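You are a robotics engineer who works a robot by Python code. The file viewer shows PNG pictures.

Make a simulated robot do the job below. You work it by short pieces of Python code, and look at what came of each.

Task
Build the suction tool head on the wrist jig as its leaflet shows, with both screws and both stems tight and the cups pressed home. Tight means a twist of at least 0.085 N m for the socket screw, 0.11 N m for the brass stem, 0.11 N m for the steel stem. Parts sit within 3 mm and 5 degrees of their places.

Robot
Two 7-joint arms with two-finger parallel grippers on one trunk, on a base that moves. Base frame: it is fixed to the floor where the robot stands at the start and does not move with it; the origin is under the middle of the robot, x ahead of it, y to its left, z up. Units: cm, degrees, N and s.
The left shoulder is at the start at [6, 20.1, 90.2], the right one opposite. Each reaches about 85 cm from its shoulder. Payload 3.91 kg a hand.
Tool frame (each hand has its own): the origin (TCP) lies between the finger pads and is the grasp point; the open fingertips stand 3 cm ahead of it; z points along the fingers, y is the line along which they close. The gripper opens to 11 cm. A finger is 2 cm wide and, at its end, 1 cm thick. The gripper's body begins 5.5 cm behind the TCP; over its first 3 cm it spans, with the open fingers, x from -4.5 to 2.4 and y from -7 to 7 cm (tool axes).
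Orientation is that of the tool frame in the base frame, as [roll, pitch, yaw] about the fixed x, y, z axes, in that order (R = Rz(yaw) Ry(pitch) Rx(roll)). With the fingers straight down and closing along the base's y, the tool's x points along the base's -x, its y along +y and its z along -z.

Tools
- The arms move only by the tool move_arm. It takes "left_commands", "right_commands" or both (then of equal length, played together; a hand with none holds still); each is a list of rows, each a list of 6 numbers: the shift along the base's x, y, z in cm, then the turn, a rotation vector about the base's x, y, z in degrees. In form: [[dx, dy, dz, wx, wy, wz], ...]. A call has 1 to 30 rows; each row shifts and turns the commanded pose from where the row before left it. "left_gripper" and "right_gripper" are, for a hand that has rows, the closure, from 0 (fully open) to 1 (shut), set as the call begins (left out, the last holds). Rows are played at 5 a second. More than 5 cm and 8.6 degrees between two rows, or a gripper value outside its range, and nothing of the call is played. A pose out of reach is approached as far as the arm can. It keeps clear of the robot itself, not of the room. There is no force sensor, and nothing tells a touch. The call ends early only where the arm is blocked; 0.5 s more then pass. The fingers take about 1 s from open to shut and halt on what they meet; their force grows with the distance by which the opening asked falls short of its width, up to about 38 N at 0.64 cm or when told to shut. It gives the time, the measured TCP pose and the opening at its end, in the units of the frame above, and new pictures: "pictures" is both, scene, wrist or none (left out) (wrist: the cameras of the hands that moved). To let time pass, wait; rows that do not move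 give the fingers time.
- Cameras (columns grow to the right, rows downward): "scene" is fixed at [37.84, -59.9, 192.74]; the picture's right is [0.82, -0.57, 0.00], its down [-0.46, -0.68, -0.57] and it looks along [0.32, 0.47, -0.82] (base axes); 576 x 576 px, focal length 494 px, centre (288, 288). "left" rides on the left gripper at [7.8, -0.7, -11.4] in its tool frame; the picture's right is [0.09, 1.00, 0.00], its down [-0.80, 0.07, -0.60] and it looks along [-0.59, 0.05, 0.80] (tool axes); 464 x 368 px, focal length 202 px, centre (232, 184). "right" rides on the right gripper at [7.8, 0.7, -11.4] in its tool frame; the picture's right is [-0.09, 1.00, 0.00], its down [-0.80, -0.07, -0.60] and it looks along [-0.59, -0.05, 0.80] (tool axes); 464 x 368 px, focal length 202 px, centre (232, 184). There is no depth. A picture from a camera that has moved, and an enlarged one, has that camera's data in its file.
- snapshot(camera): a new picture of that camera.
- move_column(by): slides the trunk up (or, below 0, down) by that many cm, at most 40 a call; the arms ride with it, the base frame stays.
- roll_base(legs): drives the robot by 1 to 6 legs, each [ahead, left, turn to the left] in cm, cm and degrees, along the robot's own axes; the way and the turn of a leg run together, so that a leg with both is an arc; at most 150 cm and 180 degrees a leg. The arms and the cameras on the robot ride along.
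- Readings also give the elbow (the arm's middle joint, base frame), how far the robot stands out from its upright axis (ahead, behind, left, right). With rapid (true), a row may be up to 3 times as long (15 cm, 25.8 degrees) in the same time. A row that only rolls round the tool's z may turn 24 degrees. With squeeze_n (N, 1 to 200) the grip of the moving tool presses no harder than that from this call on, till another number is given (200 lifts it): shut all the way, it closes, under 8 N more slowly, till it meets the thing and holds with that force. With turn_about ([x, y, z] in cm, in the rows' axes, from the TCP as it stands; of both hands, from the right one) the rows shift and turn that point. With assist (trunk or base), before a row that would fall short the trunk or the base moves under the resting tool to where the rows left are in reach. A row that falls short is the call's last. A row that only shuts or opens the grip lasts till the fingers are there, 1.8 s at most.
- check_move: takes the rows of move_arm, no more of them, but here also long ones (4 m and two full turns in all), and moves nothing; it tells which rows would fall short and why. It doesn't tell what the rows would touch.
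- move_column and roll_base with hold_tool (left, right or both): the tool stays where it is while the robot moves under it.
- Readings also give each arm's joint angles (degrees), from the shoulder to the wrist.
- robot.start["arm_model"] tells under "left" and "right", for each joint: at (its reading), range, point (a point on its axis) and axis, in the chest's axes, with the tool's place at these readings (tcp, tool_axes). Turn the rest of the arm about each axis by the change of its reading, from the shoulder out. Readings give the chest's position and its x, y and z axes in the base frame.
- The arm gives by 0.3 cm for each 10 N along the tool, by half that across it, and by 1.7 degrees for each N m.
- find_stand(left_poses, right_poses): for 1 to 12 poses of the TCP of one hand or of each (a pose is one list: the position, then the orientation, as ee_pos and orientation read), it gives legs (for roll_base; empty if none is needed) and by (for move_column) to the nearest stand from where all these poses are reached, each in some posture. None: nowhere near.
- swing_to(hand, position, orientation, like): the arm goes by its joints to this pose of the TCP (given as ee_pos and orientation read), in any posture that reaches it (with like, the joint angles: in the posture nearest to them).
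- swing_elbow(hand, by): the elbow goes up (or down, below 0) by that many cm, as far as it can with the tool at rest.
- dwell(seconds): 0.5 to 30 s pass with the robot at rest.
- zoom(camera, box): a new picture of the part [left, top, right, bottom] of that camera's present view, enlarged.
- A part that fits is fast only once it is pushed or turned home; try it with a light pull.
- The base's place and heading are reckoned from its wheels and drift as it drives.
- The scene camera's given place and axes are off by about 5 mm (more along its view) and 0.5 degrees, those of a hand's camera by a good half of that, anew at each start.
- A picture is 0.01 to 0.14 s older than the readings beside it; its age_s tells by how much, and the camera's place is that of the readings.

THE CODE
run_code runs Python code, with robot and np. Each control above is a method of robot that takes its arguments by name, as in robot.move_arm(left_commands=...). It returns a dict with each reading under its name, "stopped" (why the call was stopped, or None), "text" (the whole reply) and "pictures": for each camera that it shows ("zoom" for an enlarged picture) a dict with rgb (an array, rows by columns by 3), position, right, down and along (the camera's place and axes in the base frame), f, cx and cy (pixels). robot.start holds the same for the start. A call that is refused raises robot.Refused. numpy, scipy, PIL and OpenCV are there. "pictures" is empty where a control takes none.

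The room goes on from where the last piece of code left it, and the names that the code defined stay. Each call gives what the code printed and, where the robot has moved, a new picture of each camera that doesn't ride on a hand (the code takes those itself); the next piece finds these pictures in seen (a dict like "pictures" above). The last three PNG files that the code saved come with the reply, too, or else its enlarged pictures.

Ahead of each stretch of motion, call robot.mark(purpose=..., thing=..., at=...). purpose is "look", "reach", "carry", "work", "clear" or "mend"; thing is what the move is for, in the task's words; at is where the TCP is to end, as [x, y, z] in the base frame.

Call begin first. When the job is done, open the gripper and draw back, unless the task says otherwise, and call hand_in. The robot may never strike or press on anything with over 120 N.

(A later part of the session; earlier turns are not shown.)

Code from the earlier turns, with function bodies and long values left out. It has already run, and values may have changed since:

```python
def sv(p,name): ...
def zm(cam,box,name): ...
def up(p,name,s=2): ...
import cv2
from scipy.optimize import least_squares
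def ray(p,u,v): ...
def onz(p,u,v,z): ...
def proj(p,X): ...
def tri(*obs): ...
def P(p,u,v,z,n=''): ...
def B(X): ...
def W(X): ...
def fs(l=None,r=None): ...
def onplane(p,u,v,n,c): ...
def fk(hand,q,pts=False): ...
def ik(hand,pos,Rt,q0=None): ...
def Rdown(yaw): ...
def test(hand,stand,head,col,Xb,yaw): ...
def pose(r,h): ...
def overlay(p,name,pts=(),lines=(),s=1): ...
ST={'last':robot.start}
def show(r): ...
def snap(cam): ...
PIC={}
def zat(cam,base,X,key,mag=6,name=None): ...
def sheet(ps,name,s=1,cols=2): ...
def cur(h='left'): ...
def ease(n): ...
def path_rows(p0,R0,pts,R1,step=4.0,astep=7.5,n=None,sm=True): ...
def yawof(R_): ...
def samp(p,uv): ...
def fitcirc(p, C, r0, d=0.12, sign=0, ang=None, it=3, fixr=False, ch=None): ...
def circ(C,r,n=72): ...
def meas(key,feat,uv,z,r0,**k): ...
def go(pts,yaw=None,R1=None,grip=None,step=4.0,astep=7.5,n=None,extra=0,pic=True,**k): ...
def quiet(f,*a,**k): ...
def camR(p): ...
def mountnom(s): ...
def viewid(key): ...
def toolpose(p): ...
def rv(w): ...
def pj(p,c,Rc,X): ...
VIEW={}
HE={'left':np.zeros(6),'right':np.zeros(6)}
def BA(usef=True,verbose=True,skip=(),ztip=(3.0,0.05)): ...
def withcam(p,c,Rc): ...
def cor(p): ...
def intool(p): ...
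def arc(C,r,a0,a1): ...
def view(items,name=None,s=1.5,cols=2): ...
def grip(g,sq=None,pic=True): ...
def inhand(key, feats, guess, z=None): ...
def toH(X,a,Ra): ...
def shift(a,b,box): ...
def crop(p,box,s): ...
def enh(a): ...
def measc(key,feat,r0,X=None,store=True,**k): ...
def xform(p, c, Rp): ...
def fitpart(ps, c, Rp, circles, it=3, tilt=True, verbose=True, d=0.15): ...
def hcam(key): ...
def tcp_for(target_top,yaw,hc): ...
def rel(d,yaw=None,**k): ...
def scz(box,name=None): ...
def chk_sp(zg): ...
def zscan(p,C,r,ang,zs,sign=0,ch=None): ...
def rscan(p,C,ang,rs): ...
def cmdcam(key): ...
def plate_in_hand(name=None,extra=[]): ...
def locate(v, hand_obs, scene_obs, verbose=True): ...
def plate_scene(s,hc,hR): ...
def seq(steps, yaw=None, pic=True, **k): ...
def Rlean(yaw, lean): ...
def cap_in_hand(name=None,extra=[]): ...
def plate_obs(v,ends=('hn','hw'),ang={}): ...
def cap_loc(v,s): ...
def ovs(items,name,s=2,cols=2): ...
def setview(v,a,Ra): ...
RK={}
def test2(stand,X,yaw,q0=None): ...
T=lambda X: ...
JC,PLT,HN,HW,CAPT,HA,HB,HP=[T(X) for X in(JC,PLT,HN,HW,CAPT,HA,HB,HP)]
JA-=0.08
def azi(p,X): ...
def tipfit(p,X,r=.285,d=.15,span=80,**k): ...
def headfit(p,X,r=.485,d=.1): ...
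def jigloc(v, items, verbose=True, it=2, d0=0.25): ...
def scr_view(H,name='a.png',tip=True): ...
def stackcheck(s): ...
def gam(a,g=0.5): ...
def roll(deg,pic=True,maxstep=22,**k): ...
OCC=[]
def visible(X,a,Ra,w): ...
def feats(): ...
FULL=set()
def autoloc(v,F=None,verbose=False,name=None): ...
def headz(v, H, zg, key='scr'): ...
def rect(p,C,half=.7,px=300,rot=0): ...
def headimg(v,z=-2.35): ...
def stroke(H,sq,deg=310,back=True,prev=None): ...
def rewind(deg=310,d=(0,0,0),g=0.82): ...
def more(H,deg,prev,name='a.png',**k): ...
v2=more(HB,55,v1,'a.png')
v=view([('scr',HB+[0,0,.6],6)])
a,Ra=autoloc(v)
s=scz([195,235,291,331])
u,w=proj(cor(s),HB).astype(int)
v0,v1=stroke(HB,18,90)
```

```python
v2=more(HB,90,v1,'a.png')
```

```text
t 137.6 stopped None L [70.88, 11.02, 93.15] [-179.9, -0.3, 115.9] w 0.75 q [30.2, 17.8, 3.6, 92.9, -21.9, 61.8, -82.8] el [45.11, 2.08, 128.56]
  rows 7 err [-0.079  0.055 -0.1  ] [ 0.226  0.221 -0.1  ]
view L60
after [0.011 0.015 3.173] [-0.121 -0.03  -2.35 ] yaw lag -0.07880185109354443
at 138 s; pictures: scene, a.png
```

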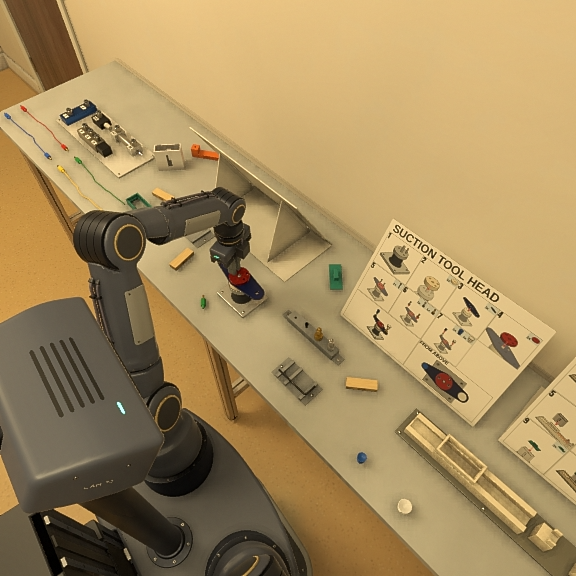

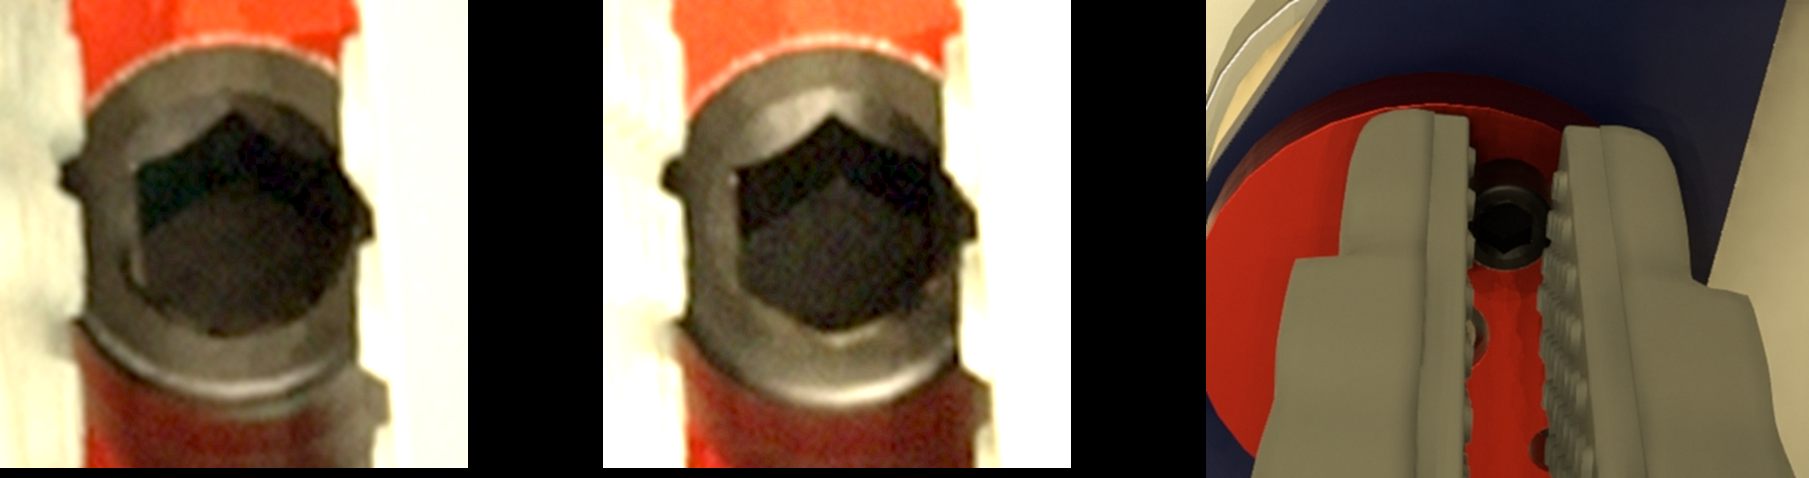

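```python
def headboth(v,H,zg):
    p=cor(v+'scr');a0=azi(p,H);out=[]
    for z,ang in((zg-.04,a0+180+np.arange(-35,36,2)),(zg-.56,a0+np.arange(-35,36,2))):
        zs=np.arange(-.25,.25,.005);A=np.radians(ang);U=np.stack([np.cos(A),np.sin(A),0*A],1)
        I=samp(p,proj(p,H+.495*U[None]+np.array([0,0,1.])*(z+zs)[:,None,None]))[...,0];g=np.abs(np.gradient(np.median(I,1)));out.append(round(float(z+zs[g.argmax()]),3))
    return out
for vv,tot in[('L44',0),('L45',300),('L46',300),('L47',300),('L48',610),('L49',610),('L50',610),('L51',920),('L52',920),('L53',920),('L54',1120),('L55',1175),('L56',1230),('L57',1230),('L58',1230),('L59',1320),('L60',1410)]:
    zg=.95-tot/3600;print(vv,tot,round(yawof(VIEW[vv][3])),round(zg,3),headboth(vv,HB-[.02,0,0],zg),headz(vv,HB-[.02,0,0],zg))
```

```text
L44 0 176 0.95 [0.835, 0.285] (np.float64(0.885), 0.035)
L45 300 -124 0.867 [0.847, 0.282] (np.float64(0.884), 0.03)
L46 300 -174 0.867 [0.777, 0.242] (np.float64(0.832), 0.039)
L47 300 -174 0.867 [0.762, 0.197] (np.float64(0.809), 0.035)
L48 610 -124 0.781 [0.756, 0.236] (np.float64(0.814), 0.033)
L49 610 -174 0.781 [0.676, 0.151] (np.float64(0.734), 0.035)
L50 610 -174 0.781 [0.671, 0.131] (np.float64(0.724), 0.032)
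L51 920 -124 0.694 [0.704, 0.159] (np.float64(0.75), 0.027)
L52 920 -174 0.694 [0.614, 0.084] (np.float64(0.656), 0.031)
L53 920 -174 0.694 [0.599, 0.079] (np.float64(0.652), 0.035)
L54 1120 -14 0.639 [0.609, 0.124] (np.float64(0.68), 0.021)
L55 1175 -69 0.624 [0.624, 0.144] (np.float64(0.694), 0.007)
L56 1230 -124 0.608 [0.588, -0.162] (np.float64(0.657), 0.034)
L57 1230 116 0.608 [0.508, -0.042] (np.float64(0.555), 0.007)
L58 1230 116 0.608 [0.493, -0.027] (np.float64(0.544), 0.01)
L59 1320 26 0.583 [0.533, 0.048] (np.float64(0.601), 0.043)
L60 1410 -64 0.558 [0.588, 0.118] (np.float64(0.656), 0.023)
at 138 s; pictures: none, as the robot has not moved
```

```python
v3=more(HB,35,v2,'a.png');v4=more(HB,35,v3,'b.png')
```

```text
t 138.4 stopped None L [70.9, 11.03, 93.15] [-179.9, -0.2, 81.1] w 0.75 q [36.4, 18.0, 11.3, 92.9, -24.5, 62.5, -115.7] el [44.21, 2.95, 128.03]
  rows 2 err [-0.059  0.065 -0.1  ] [0.213 0.068 0.1  ]
view L61
after [0.01  0.002 3.146] [-0.122 -0.023 -2.35 ] yaw lag 0.06419022172008226
t 139.3 stopped None L [70.92, 11.01, 93.14] [-179.8, -0.3, 46.1] w 0.8 q [40.1, 18.3, 16.2, 93.0, -26.4, 63.0, -149.1] el [44.1, 3.35, 127.94]
  rows 2 err [-0.039  0.045 -0.11 ] [ 0.355 -0.064  0.101]
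view L62
after [ 0.043 -0.018  3.138] [-0.123 -0.026 -2.35 ] yaw lag 0.20589708114107452
at 139 s; pictures: scene, a.png, b.png
```

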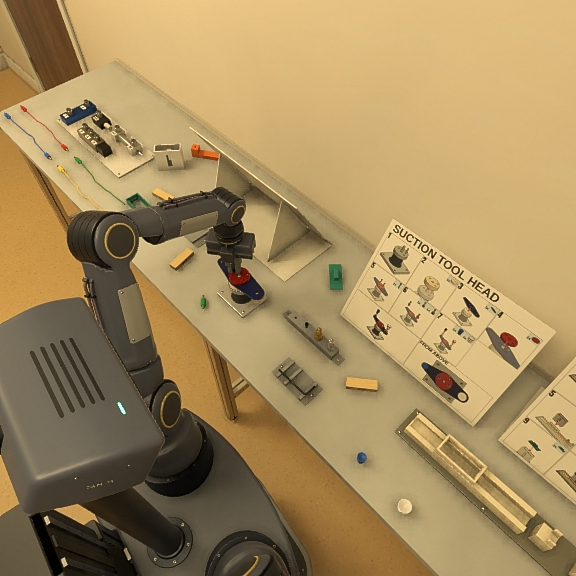

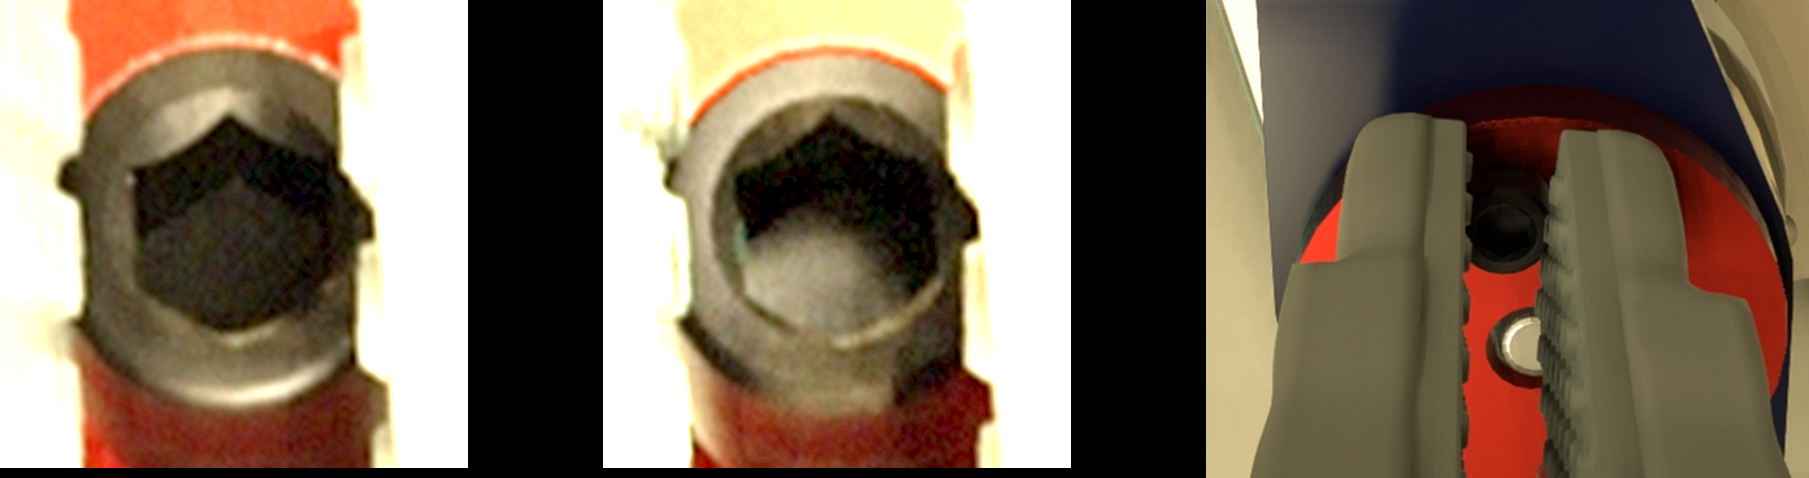

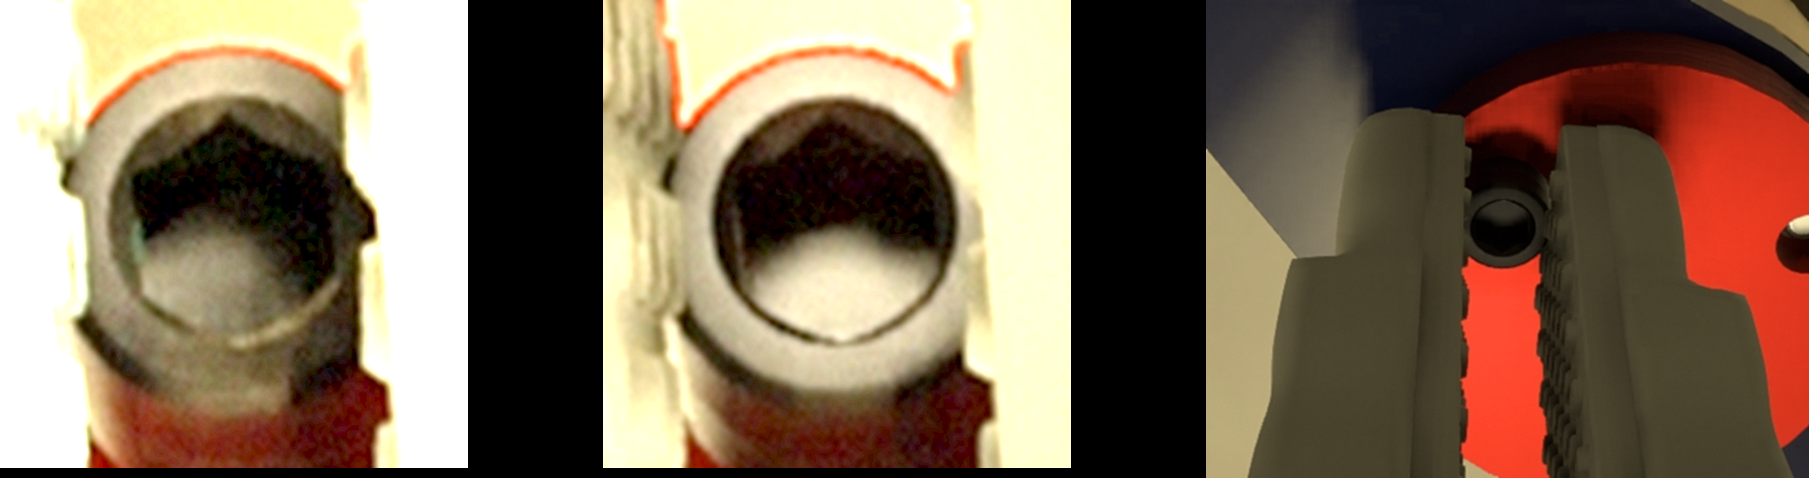

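```python
v5=more(HB,20,v4,'a.png');print([l for l in ST['last']['text'].split('\n') if 'allow' in l])
```

```text
t 140.0 stopped None L [70.93, 11.01, 93.14] [-179.9, 0.3, 26.1] w 0.79 q [42.3, 18.7, 19.0, 92.6, -27.3, 63.8, -168.5] el [43.76, 3.85, 127.63]
  rows 2 err [-0.029  0.045 -0.11 ] [-0.042  0.313  0.1  ]
view L63
after [ 0.061 -0.011  3.148] [-0.135 -0.021 -2.35 ] yaw lag 0.13308356755590012
["left joints allow a turn about the tool's z of: [10.0, -360.0]"]
at 140 s; pictures: scene, a.png
```

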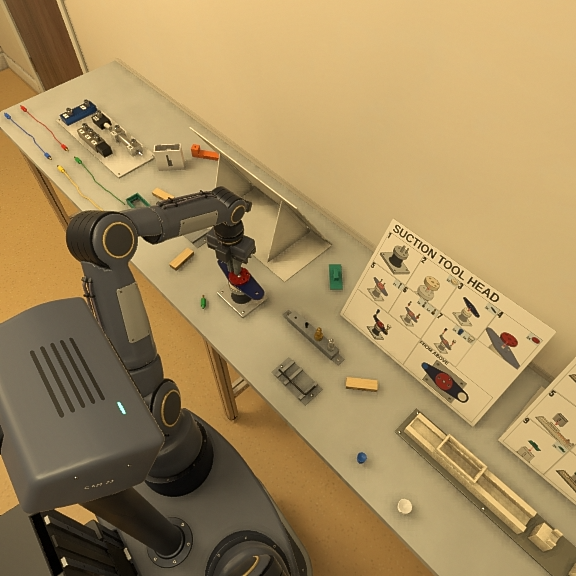

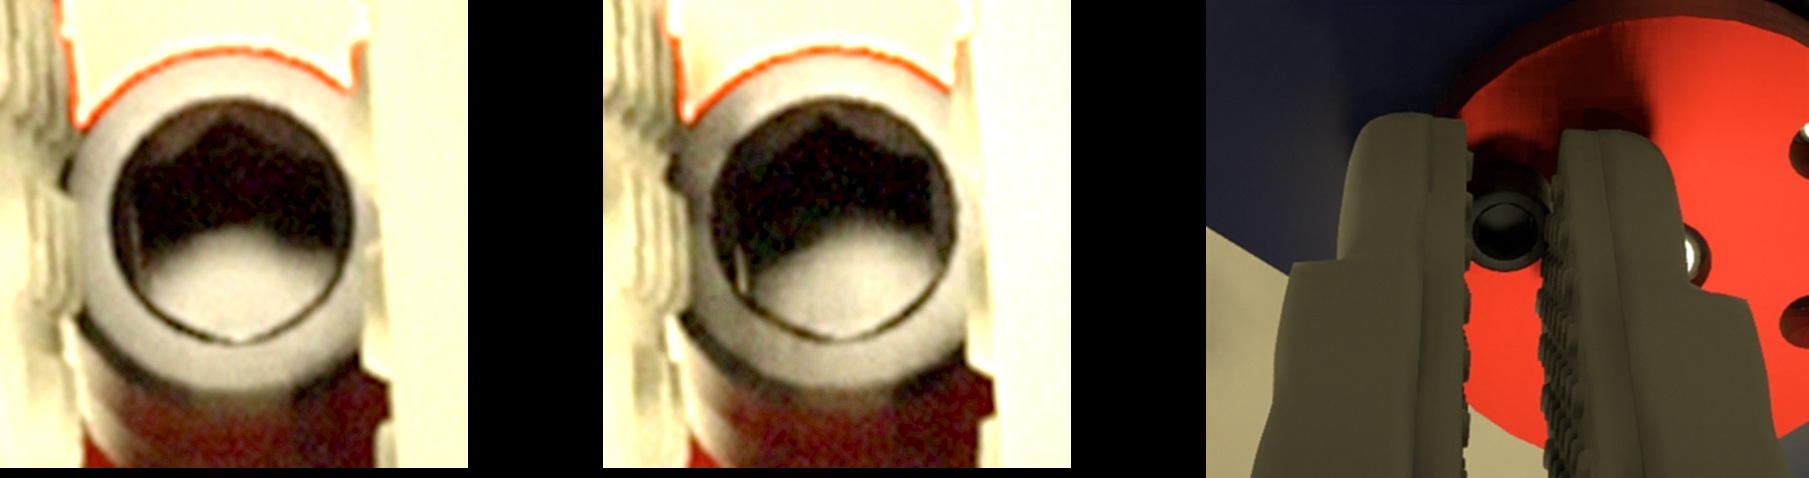

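```python
r=rewind(255,(0,0.02,-0.05))
v=view([('scr',HB+[0,0,.6],6)]);a,Ra=autoloc(v);print('tool-hole',a-HB,'head',headboth(v,HB-[.02,0,0],.56),headz(v,HB-[.02,0,0],.56))
s=scz([195,235,291,331]);u,w=proj(cor(s),HB).astype(int);stackcheck(s)
sheet([gam(crop(PIC[v+'scr'],(0,0,464,368),2),.7),gam(crop(PIC[s],(u-77,w-80,u+77,w+42),6),.7)],'b.png')
v0,v1=stroke(HB,18,40)
```

```text
t 140.8 stopped None L [71.09, 10.82, 93.26] [-179.9, 0.3, 26.0] w 1.98 q [42.3, 18.7, 19.1, 92.7, -27.3, 63.9, -168.5] el [43.98, 3.76, 127.87]
t 144.0 stopped None L [70.96, 11.0, 93.19] [179.9, 0.0, -78.6] w 1.98 q [12.3, 18.7, -19.4, 92.8, -12.9, 60.0, 75.7] el [46.68, -0.69, 129.6]
  rows 14 err [ 0.001  0.015 -0.01 ] [-0.019  0.098  0.4  ]
view L64
tool-hole [ 0.045 -0.055  3.132] head [0.685, -0.07] (np.float64(0.503), 0.035)
cap c [-0.07  -0.023  0.   ] 61; cap p [-0.058 -0.014  0.   ] 68; cap a [-0.056 -0.007  0.   ] 65; cap rim [-0.078 -0.025  0.   ] 47; hn [-0.003 -0.094  0.   ] 23; hw [-0.028  0.016  0.   ] 50; 
t 145.4 stopped None L [70.96, 10.98, 93.19] [179.8, 0.1, -79.1] w 0.82 q [12.2, 18.7, -19.4, 92.8, -13.1, 60.0, 75.5] el [46.68, -0.69, 129.6]
view L65
t 146.2 stopped None L [70.91, 10.84, 93.31] [-179.9, 0.0, -118.9] w 0.88 q [17.3, 18.0, -13.0, 93.0, -15.4, 60.2, 37.3] el [46.13, -0.03, 129.23]
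  rows 2 err [-0.049 -0.145  0.11 ] [-0.048 -0.088  0.1  ]
view L66
before: tool-hole [ 0.036 -0.071  3.124] head in hand [-0.107 -0.028 -2.35 ] | after [-0.008 -0.098  3.16 ] [-0.086 -0.027 -2.35 ] yaw lag -0.0380282965640788
at 146 s; pictures: scene, b.png, a.png
```

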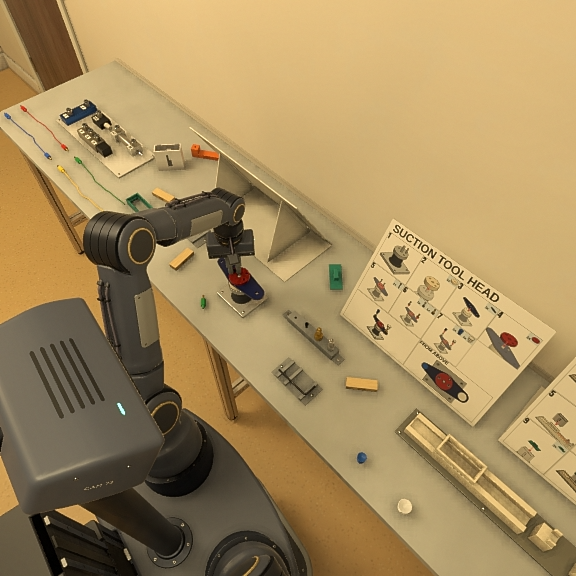

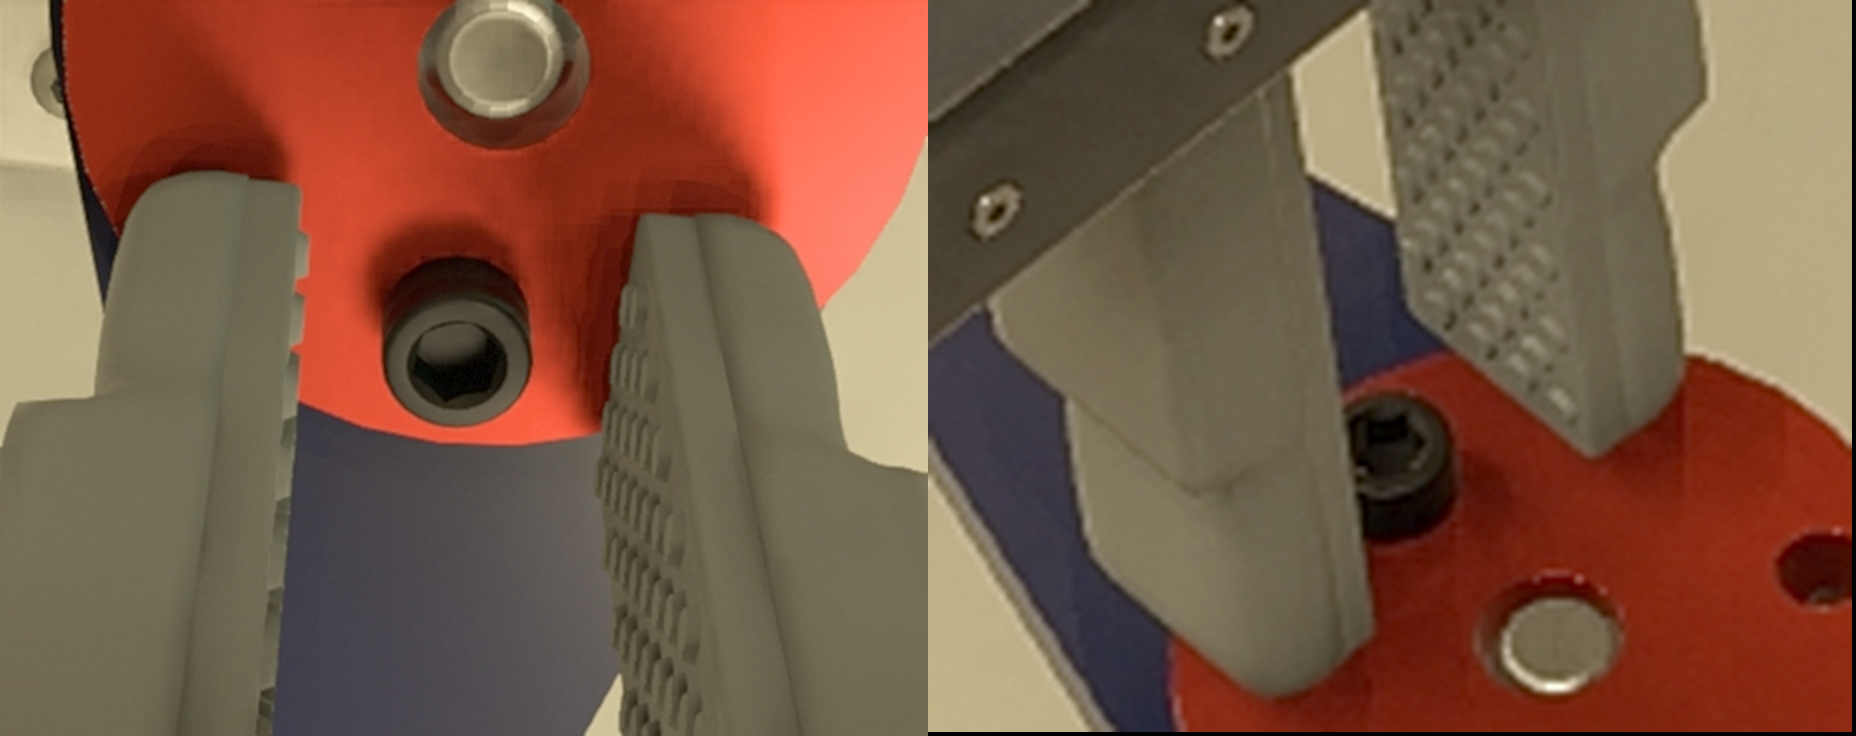

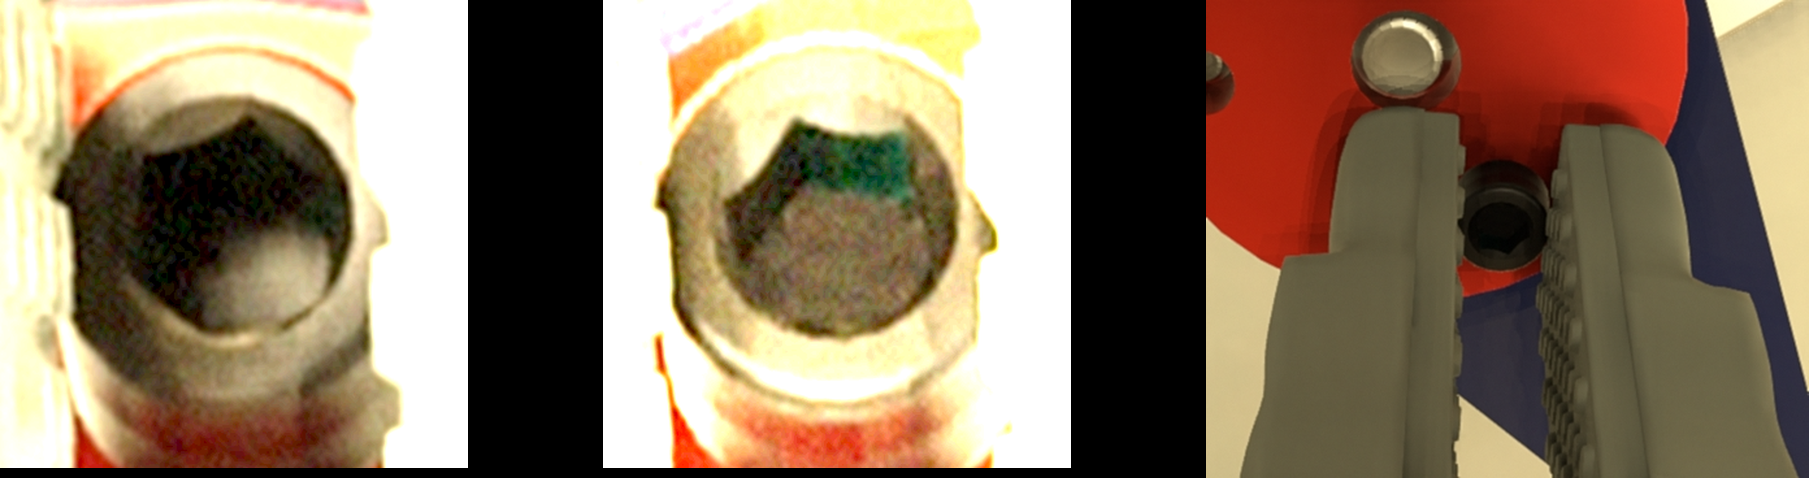

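```python
v0,v1=stroke(HB,30,40)
```

```text
t 146.9 stopped None L [70.91, 10.84, 93.31] [180.0, -0.1, -118.9] w 0.87 q [17.2, 18.1, -13.1, 93.0, -15.4, 60.3, 37.4] el [46.13, -0.03, 129.23]
view L67
t 147.7 stopped None L [70.9, 10.86, 93.25] [-179.9, -0.1, -158.9] w 0.74 q [22.0, 17.9, -7.0, 92.8, -17.7, 60.9, -0.7] el [45.66, 0.75, 128.91]
  rows 2 err [-0.059 -0.125  0.05 ] [-0.129  0.057  0.1  ]
view L68
before: tool-hole [-0.009 -0.1    3.159] head in hand [-0.086 -0.028 -2.35 ] | after [ 0.031 -0.012  3.17 ] [-0.178 -0.028 -2.35 ] yaw lag 0.19818350736597523
at 148 s; pictures: scene, a.png
```

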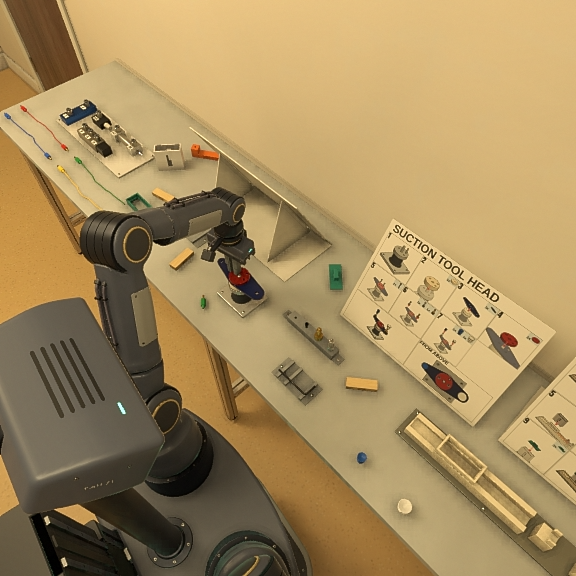

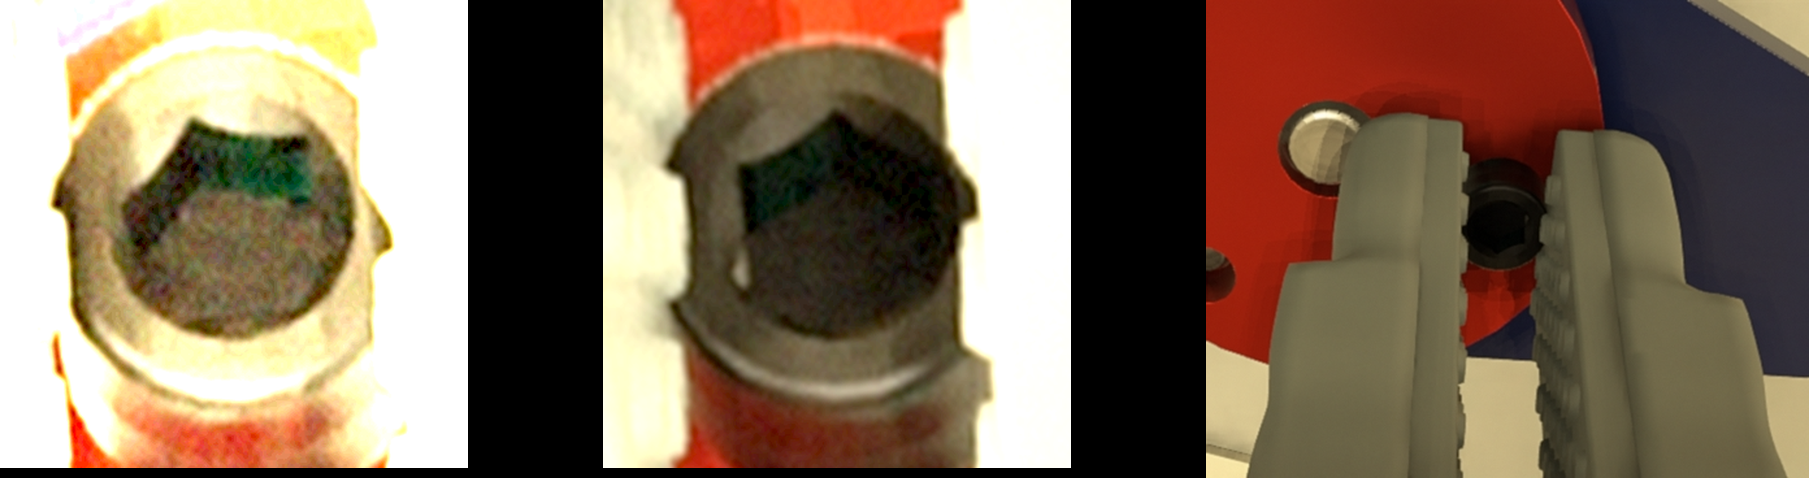

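```python
v2=more(HB,30,v1,'a.png')
```

```text
t 148.6 stopped None L [70.88, 10.85, 93.24] [179.7, -0.1, 171.1] w 0.75 q [25.3, 17.7, -2.7, 93.0, -19.5, 61.1, -29.4] el [45.37, 1.29, 128.83]
  rows 2 err [-0.079 -0.135  0.04 ] [0.312 0.052 0.1  ]
view L69
after [ 0.009 -0.02   3.16 ] [-0.155 -0.034 -2.35 ] yaw lag 0.05765252353282335
at 149 s; pictures: scene, a.png
```

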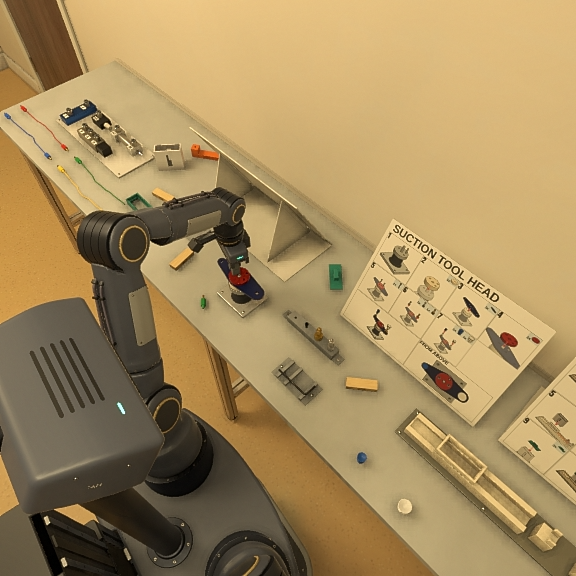

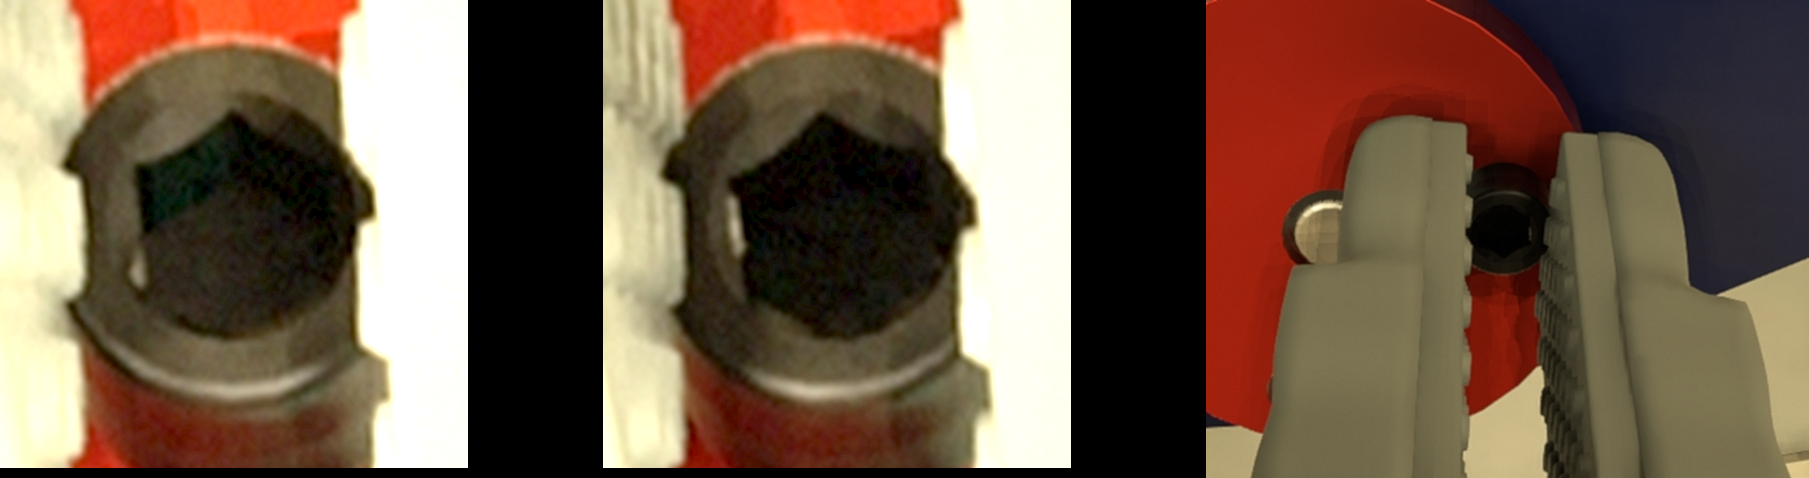

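```python
v3=more(HB,30,v2,'a.png')
```

```text
t 149.3 stopped None L [70.93, 10.82, 93.25] [179.8, -0.1, 141.0] w 0.85 q [28.6, 17.7, 1.6, 93.0, -21.1, 61.4, -58.2] el [45.05, 2.01, 128.86]
  rows 2 err [-0.029 -0.165  0.05 ] [ 0.218 -0.048 -0.   ]
view L70
after [ 0.049 -0.045  3.207] [-0.055  0.007 -2.35 ] yaw lag 0.03944255965615184
at 149 s; pictures: scene, a.png
```

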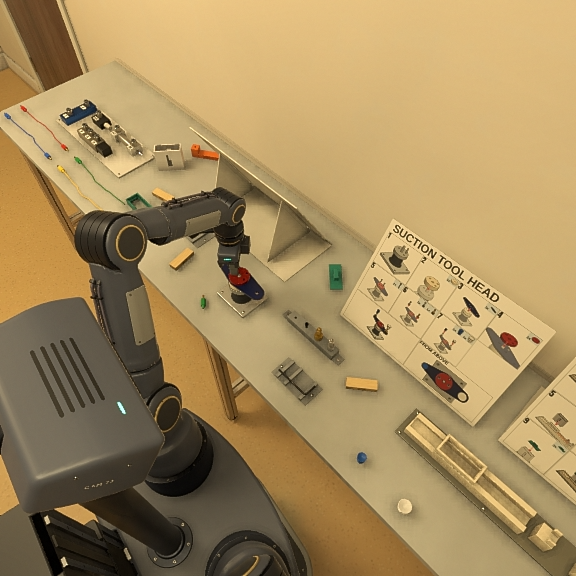

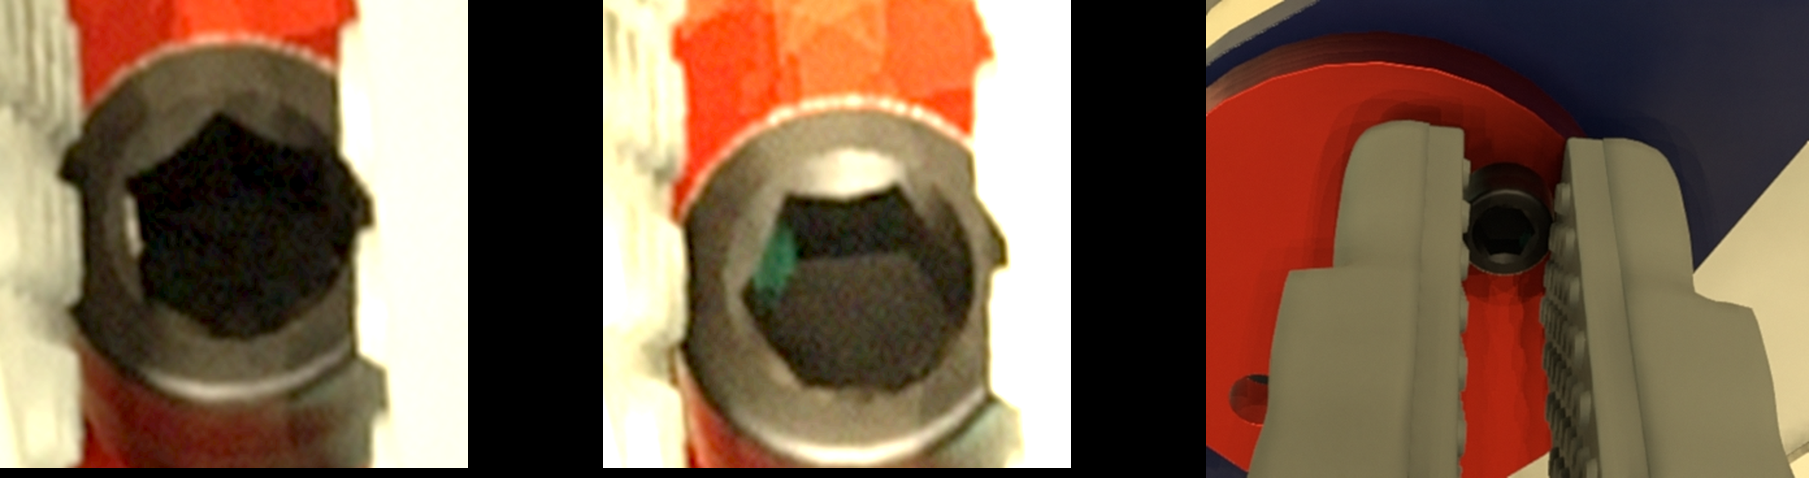

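```python
def headpos(v):
    q=hcam(v+'scr');f=headfit(q,[-.17,-.03,-2.35],d=.1);f=headfit(q,f['C'],d=.04);return f['C']
print(headpos(v3));a0=VIEW[v3][2]
r=seq([[0,0,.15],[0,0,.2],[0,0,.15]],left_gripper=1.0,squeeze_n=12)
v4=view([('scr',HB+[0,0,.6],6)]);a,Ra=autoloc(v4);print('rise',a-a0,headpos(v4))
sheet([gam(PIC[v3+'scr']['rgb'],.7),gam(PIC[v4+'scr']['rgb'],.7)],'a.png',2)
```

```text
[-0.217 -0.037 -2.35 ]
t 150.6 stopped None L [70.87, 10.91, 93.77] [179.9, -0.1, 140.8] w 0.0 q [28.7, 17.4, 1.7, 92.5, -20.9, 62.3, -58.6] el [44.78, 1.81, 128.79]
  rows 3 err [-0.089 -0.075  0.07 ] [ 0.141  0.015 -0.2  ]
view L71
rise [-0.026  0.093  0.431] [-0.208 -0.048 -2.35 ]
at 151 s; pictures: scene, a.png
```

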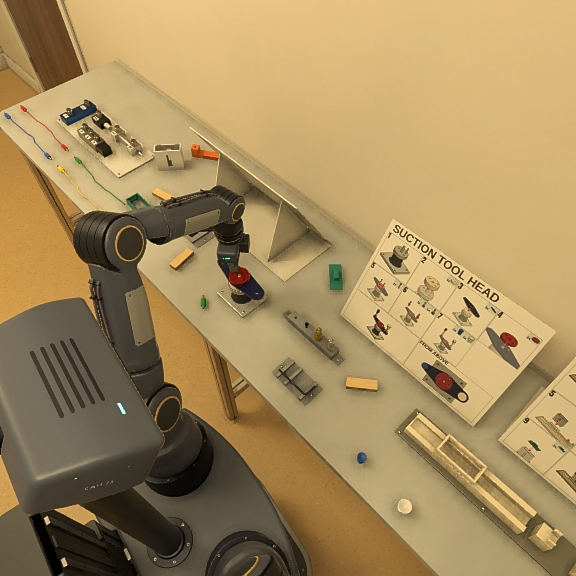

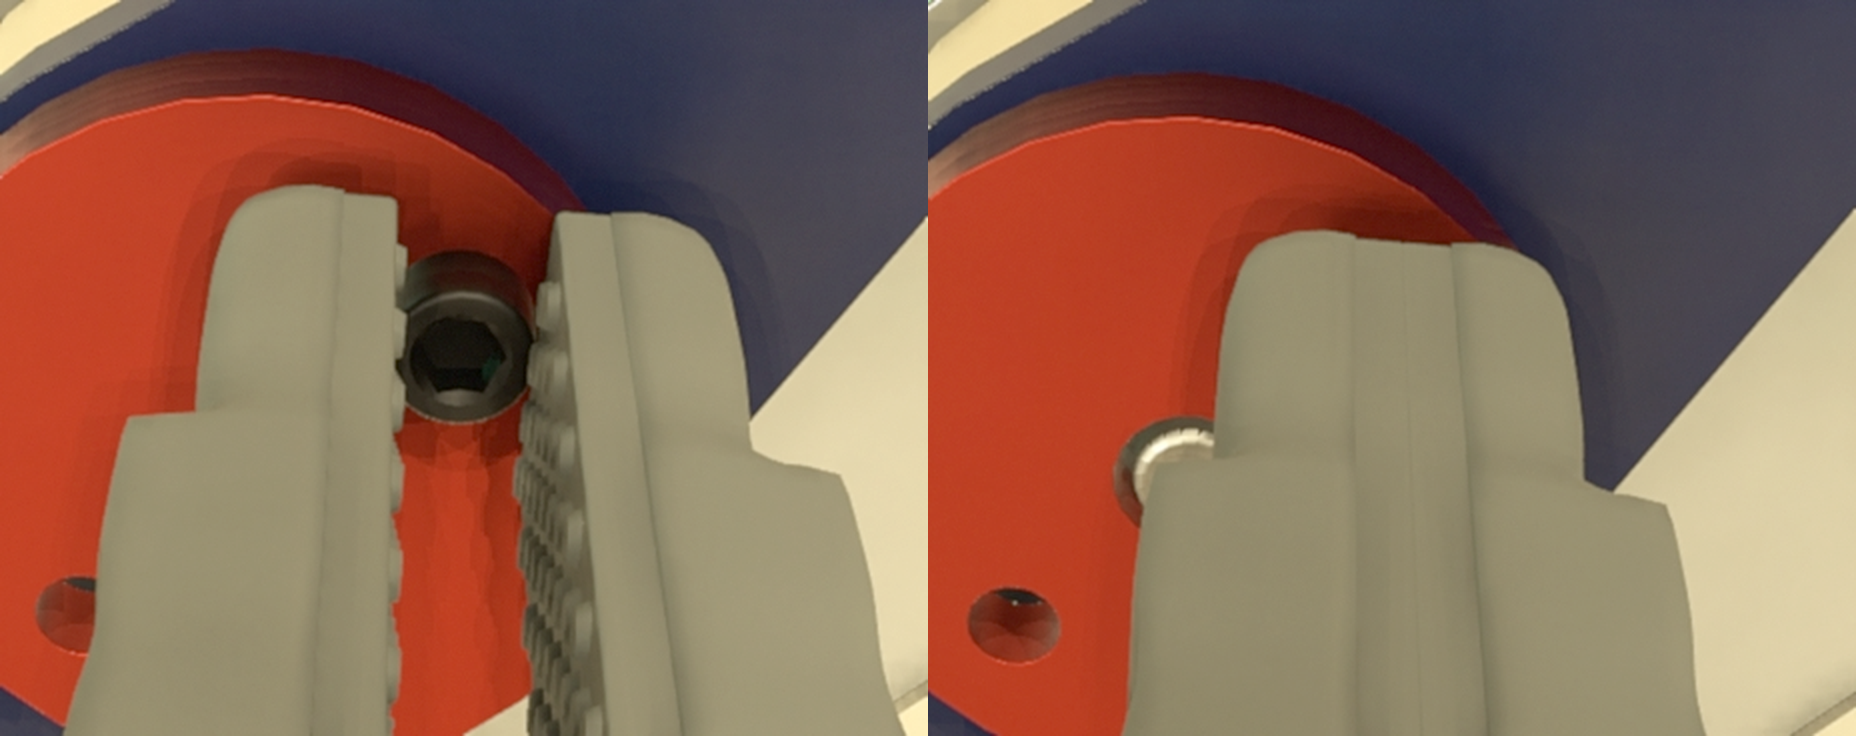

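```python
def posediff(va,vb,verbose=True):
    # small motion of the tool between two views, from tracked background points on the bench
    A=cor(va+'full');Bp=PIC[vb+'full'];a,Ra=VIEW[va][2:];t,Rm=HE['mount'];w=max(PIC[va+'full']['rd']['left_width'],Bp['rd']['left_width'])
    g0=cv2.cvtColor(A['rgb'],cv2.COLOR_RGB2GRAY);g1=cv2.cvtColor(Bp['rgb'],cv2.COLOR_RGB2GRAY)
    m=np.full(g0.shape,255,np.uint8);m[198:,:]=0;m[130:,int(200-w*10):int(275+w*10)]=0
    p0=cv2.goodFeaturesToTrack(g0,200,.02,5,mask=m);p1,st,er=cv2.calcOpticalFlowPyrLK(g0,g1,p0,None,winSize=(11,11),maxLevel=1,criteria=(3,50,.001))
    p0=p0[st[:,0]==1,0]+.5;p1=p1[st[:,0]==1,0]+.5;X=[];U=[]
    for u0,u1 in zip(p0,p1):
        Xt=onz(A,*u0,80.8);Xp=onz(A,*u0,89.4);l=rv([0,0,-JA])@(Xp-PLT)
        if abs(l[0])<3.3 and abs(l[1])<9.2:X.append(Xp);U.append(u1)
        elif B(Xt)[0]>57 and B(Xt)[0]<88:X.append(Xt);U.append(u1)
    X=np.array(X);U=np.array(U)
    def f(x):
        R2=rv(x[3:])@Ra;q=withcam(Bp,a+x[:3]+R2@t,R2@Rm);return np.r_[((proj(q,X)-U)/.1).ravel(),x[3:5]/.2]
    s_=least_squares(f,np.zeros(6),loss='cauchy');sd=np.sqrt(np.diag(np.linalg.inv(s_.jac.T@s_.jac)))
    if verbose:print(va,vb,'d',s_.x,'sd yaw %.3f'%sd[5],len(X))
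    return s_.x
for pa,pb in[('L46','L47'),('L49','L50'),('L52','L53'),('L57','L58'),('L64','L65'),('L66','L67'),('L70','L71')]:posediff(pa,pb)
```

```text
L46 L47 d [-0.035 -0.046 -0.087  0.304 -0.006 -0.026] sd yaw 0.007 77
L49 L50 d [ 0.035 -0.007 -0.004  0.075 -0.008  0.089] sd yaw 0.008 81
L52 L53 d [ 0.007 -0.02   0.034  0.079  0.088  0.328] sd yaw 0.007 79
L57 L58 d [ 0.028 -0.017 -0.043  0.112 -0.265 -0.392] sd yaw 0.024 54
L64 L65 d [ 0.017 -0.006  0.122  0.153  0.264 -0.529] sd yaw 0.019 27
L66 L67 d [-0.008  0.     0.004  0.012  0.02   0.003] sd yaw 0.013 62
L70 L71 d [ 0.041  0.127  0.318 -0.357  0.57  -0.206] sd yaw 0.020 69
at 151 s; pictures: none, as the robot has not moved
```

```python
FULL.add('b');OCC.append((HB,.6,90,90.75))
S2=RK['s2']
robot.mark(purpose='reach',thing='socket screw',at=[float(S2[0]),float(S2[1]),86.4])
p0=ST['cmd'][0]
r=go([p0+[0,-.3,2.5],[75,-2,96.5],[S2[0],S2[1],93],[S2[0],S2[1],89.6]],yaw=99,grip=0.8,step=3,astep=8.3)
v=view([('scr',S2,6),('h1',RK['s1b'],6),('stems',RK['brass']+[0,0,-1],4),('steel',RK['steel']+[0,0,-1],4)],'a.png',s=1,cols=3)
```

```text
t 154.9 stopped None L [79.08, -9.7, 89.49] [180.0, 0.1, -81.0] w 2.2 q [-9.4, 31.9, -13.0, 94.6, -16.4, 54.7, 106.0] el [54.06, -6.93, 127.99]
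  rows 19 err [-0.064 -0.038 -0.11 ] [0.099 0.016 0.   ]
view L72
at 155 s; pictures: scene, a.png
```

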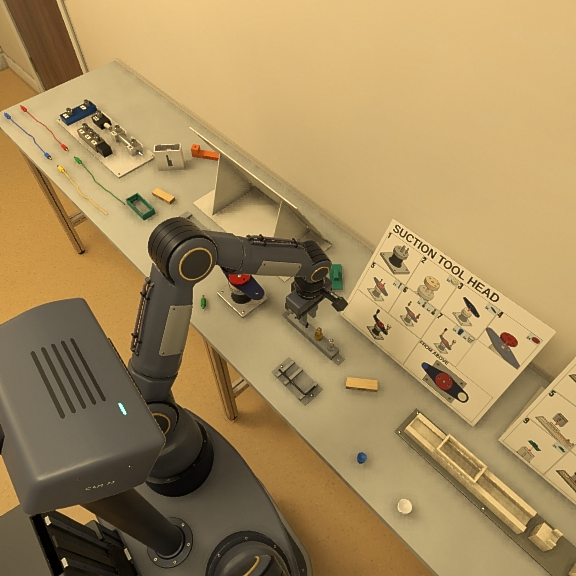

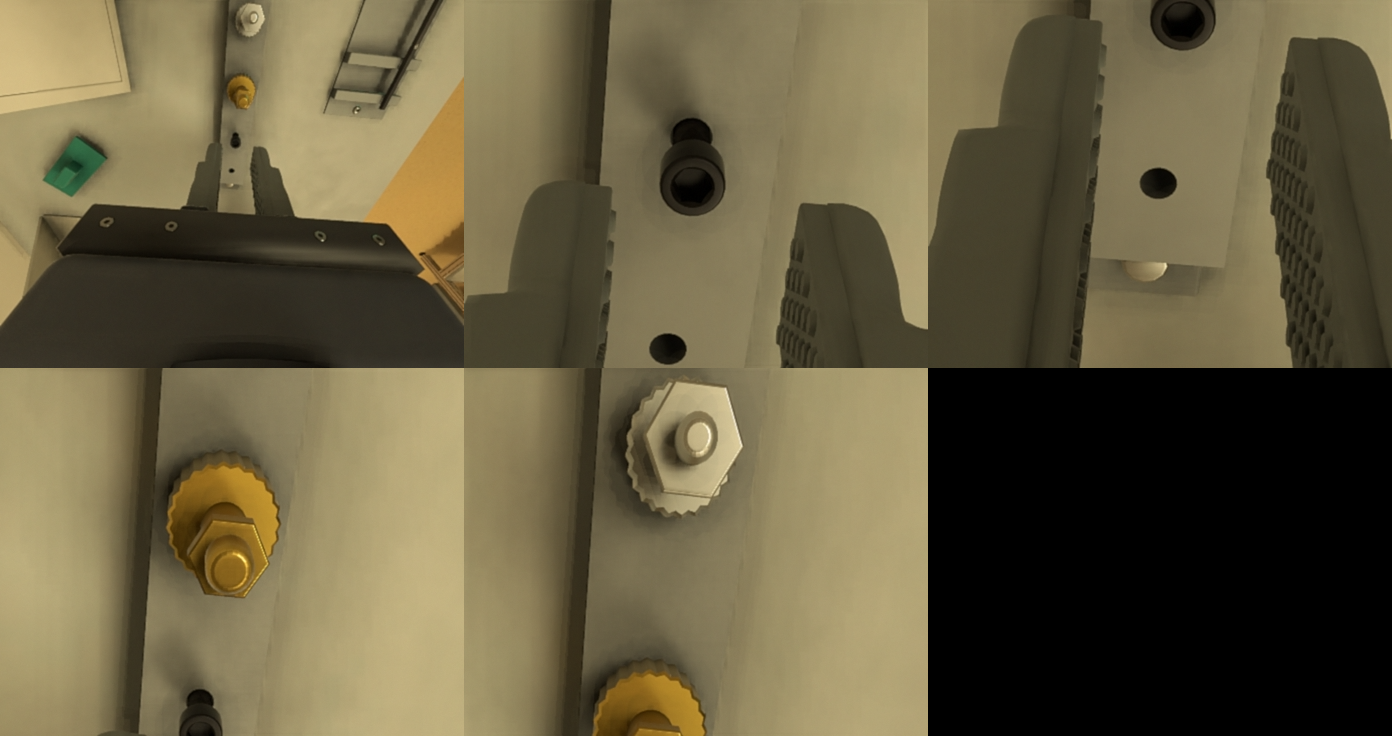

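```python
RH1=np.array([78.54,-5.755,82.358]);S2H=np.array([79.181,-9.655,83.99])
def rackloc(v,extra=[],head=True):
    f=fitcirc(cor(v+'h1'),RH1,.325,d=.2,sign=1);ho=[(v+'h1',*f['uv'],RH1)]
    if head:h=headfit(cor(v+'scr'),S2H,d=.2);h=headfit(cor(v+'scr'),h['C'],d=.05);ho.append((v+'scr',*h['uv'],S2H))
    a,Ra=locate(v,ho+extra,[]);setview(v,a,Ra);return a,Ra
a,Ra=rackloc(v,[(v+'stems',229,204,RK['brass']),(v+'steel',234,70,RK['steel'])])
hs=toH(S2H+[0,0,.04],a,Ra);print(hs)
d=rv([0,0,99])@np.array([hs[0],hs[1],hs[2]+2.3]);print(d)
r=rel(d,step=1.4)
v=view([('scr',S2,6)]);pa=PIC[v+'scr'];print(headfit(hcam(v+'scr'),[0,0,-2.34],d=.2)['C'])
r=grip(1.0,12)
robot.mark(purpose='carry',thing='socket screw',at=[float(HA[0]),float(HA[1]),93.4])
r=rel([0,0.1,3.6],step=1.2)
v=view([('scr',cur()[0]-[0,0,4],6),('h1',RH1,6),('stems',RK['brass']+[0,0,-1],4),('steel',RK['steel']+[0,0,-1],4)]);pc=PIC[v+'scr']
s=scz([260,280,356,376],'b.png')
sheet([pa,pc,PIC[v+'stems'],PIC[v+'steel']],'a.png',1.5)
```

```text
tool [79.123 -9.809 89.44 ] -cmd [-0.021 -0.146 -0.16 ] res [-0.5 -0.7 -0.3  0.4 -0.2 -0.2  0.8  0.6 -2.  -0.4  2.  -0.7 -0.3  0.3]
[ 0.132 -0.08  -5.411]
[ 0.058  0.143 -3.111]
t 156.1 stopped None L [79.01, -9.62, 86.44] [180.0, 0.1, -81.1] w 2.2 q [-8.1, 34.9, -13.4, 96.0, -16.5, 50.0, 105.8] el [55.61, -6.77, 127.45]
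  rows 4 err [-0.192 -0.101 -0.049] [ 0.099  0.016 -0.1  ]
view L73
[-0.05  -0.066 -2.34 ]
t 157.4 stopped None L [79.04, -9.61, 86.48] [-179.9, 0.0, -81.1] w 0.93 q [-8.1, 34.9, -13.4, 96.0, -16.4, 50.0, 105.7] el [55.38, -6.9, 127.21]
t 158.7 stopped None L [79.19, -9.47, 90.12] [-179.9, 0.0, -81.1] w 0.93 q [-9.7, 31.3, -13.4, 94.0, -16.1, 55.7, 105.3] el [53.43, -6.88, 128.39]
  rows 5 err [-0.012 -0.051  0.031] [ 0.016 -0.099 -0.1  ]
view L74
at 159 s; pictures: scene, b.png, a.png
```

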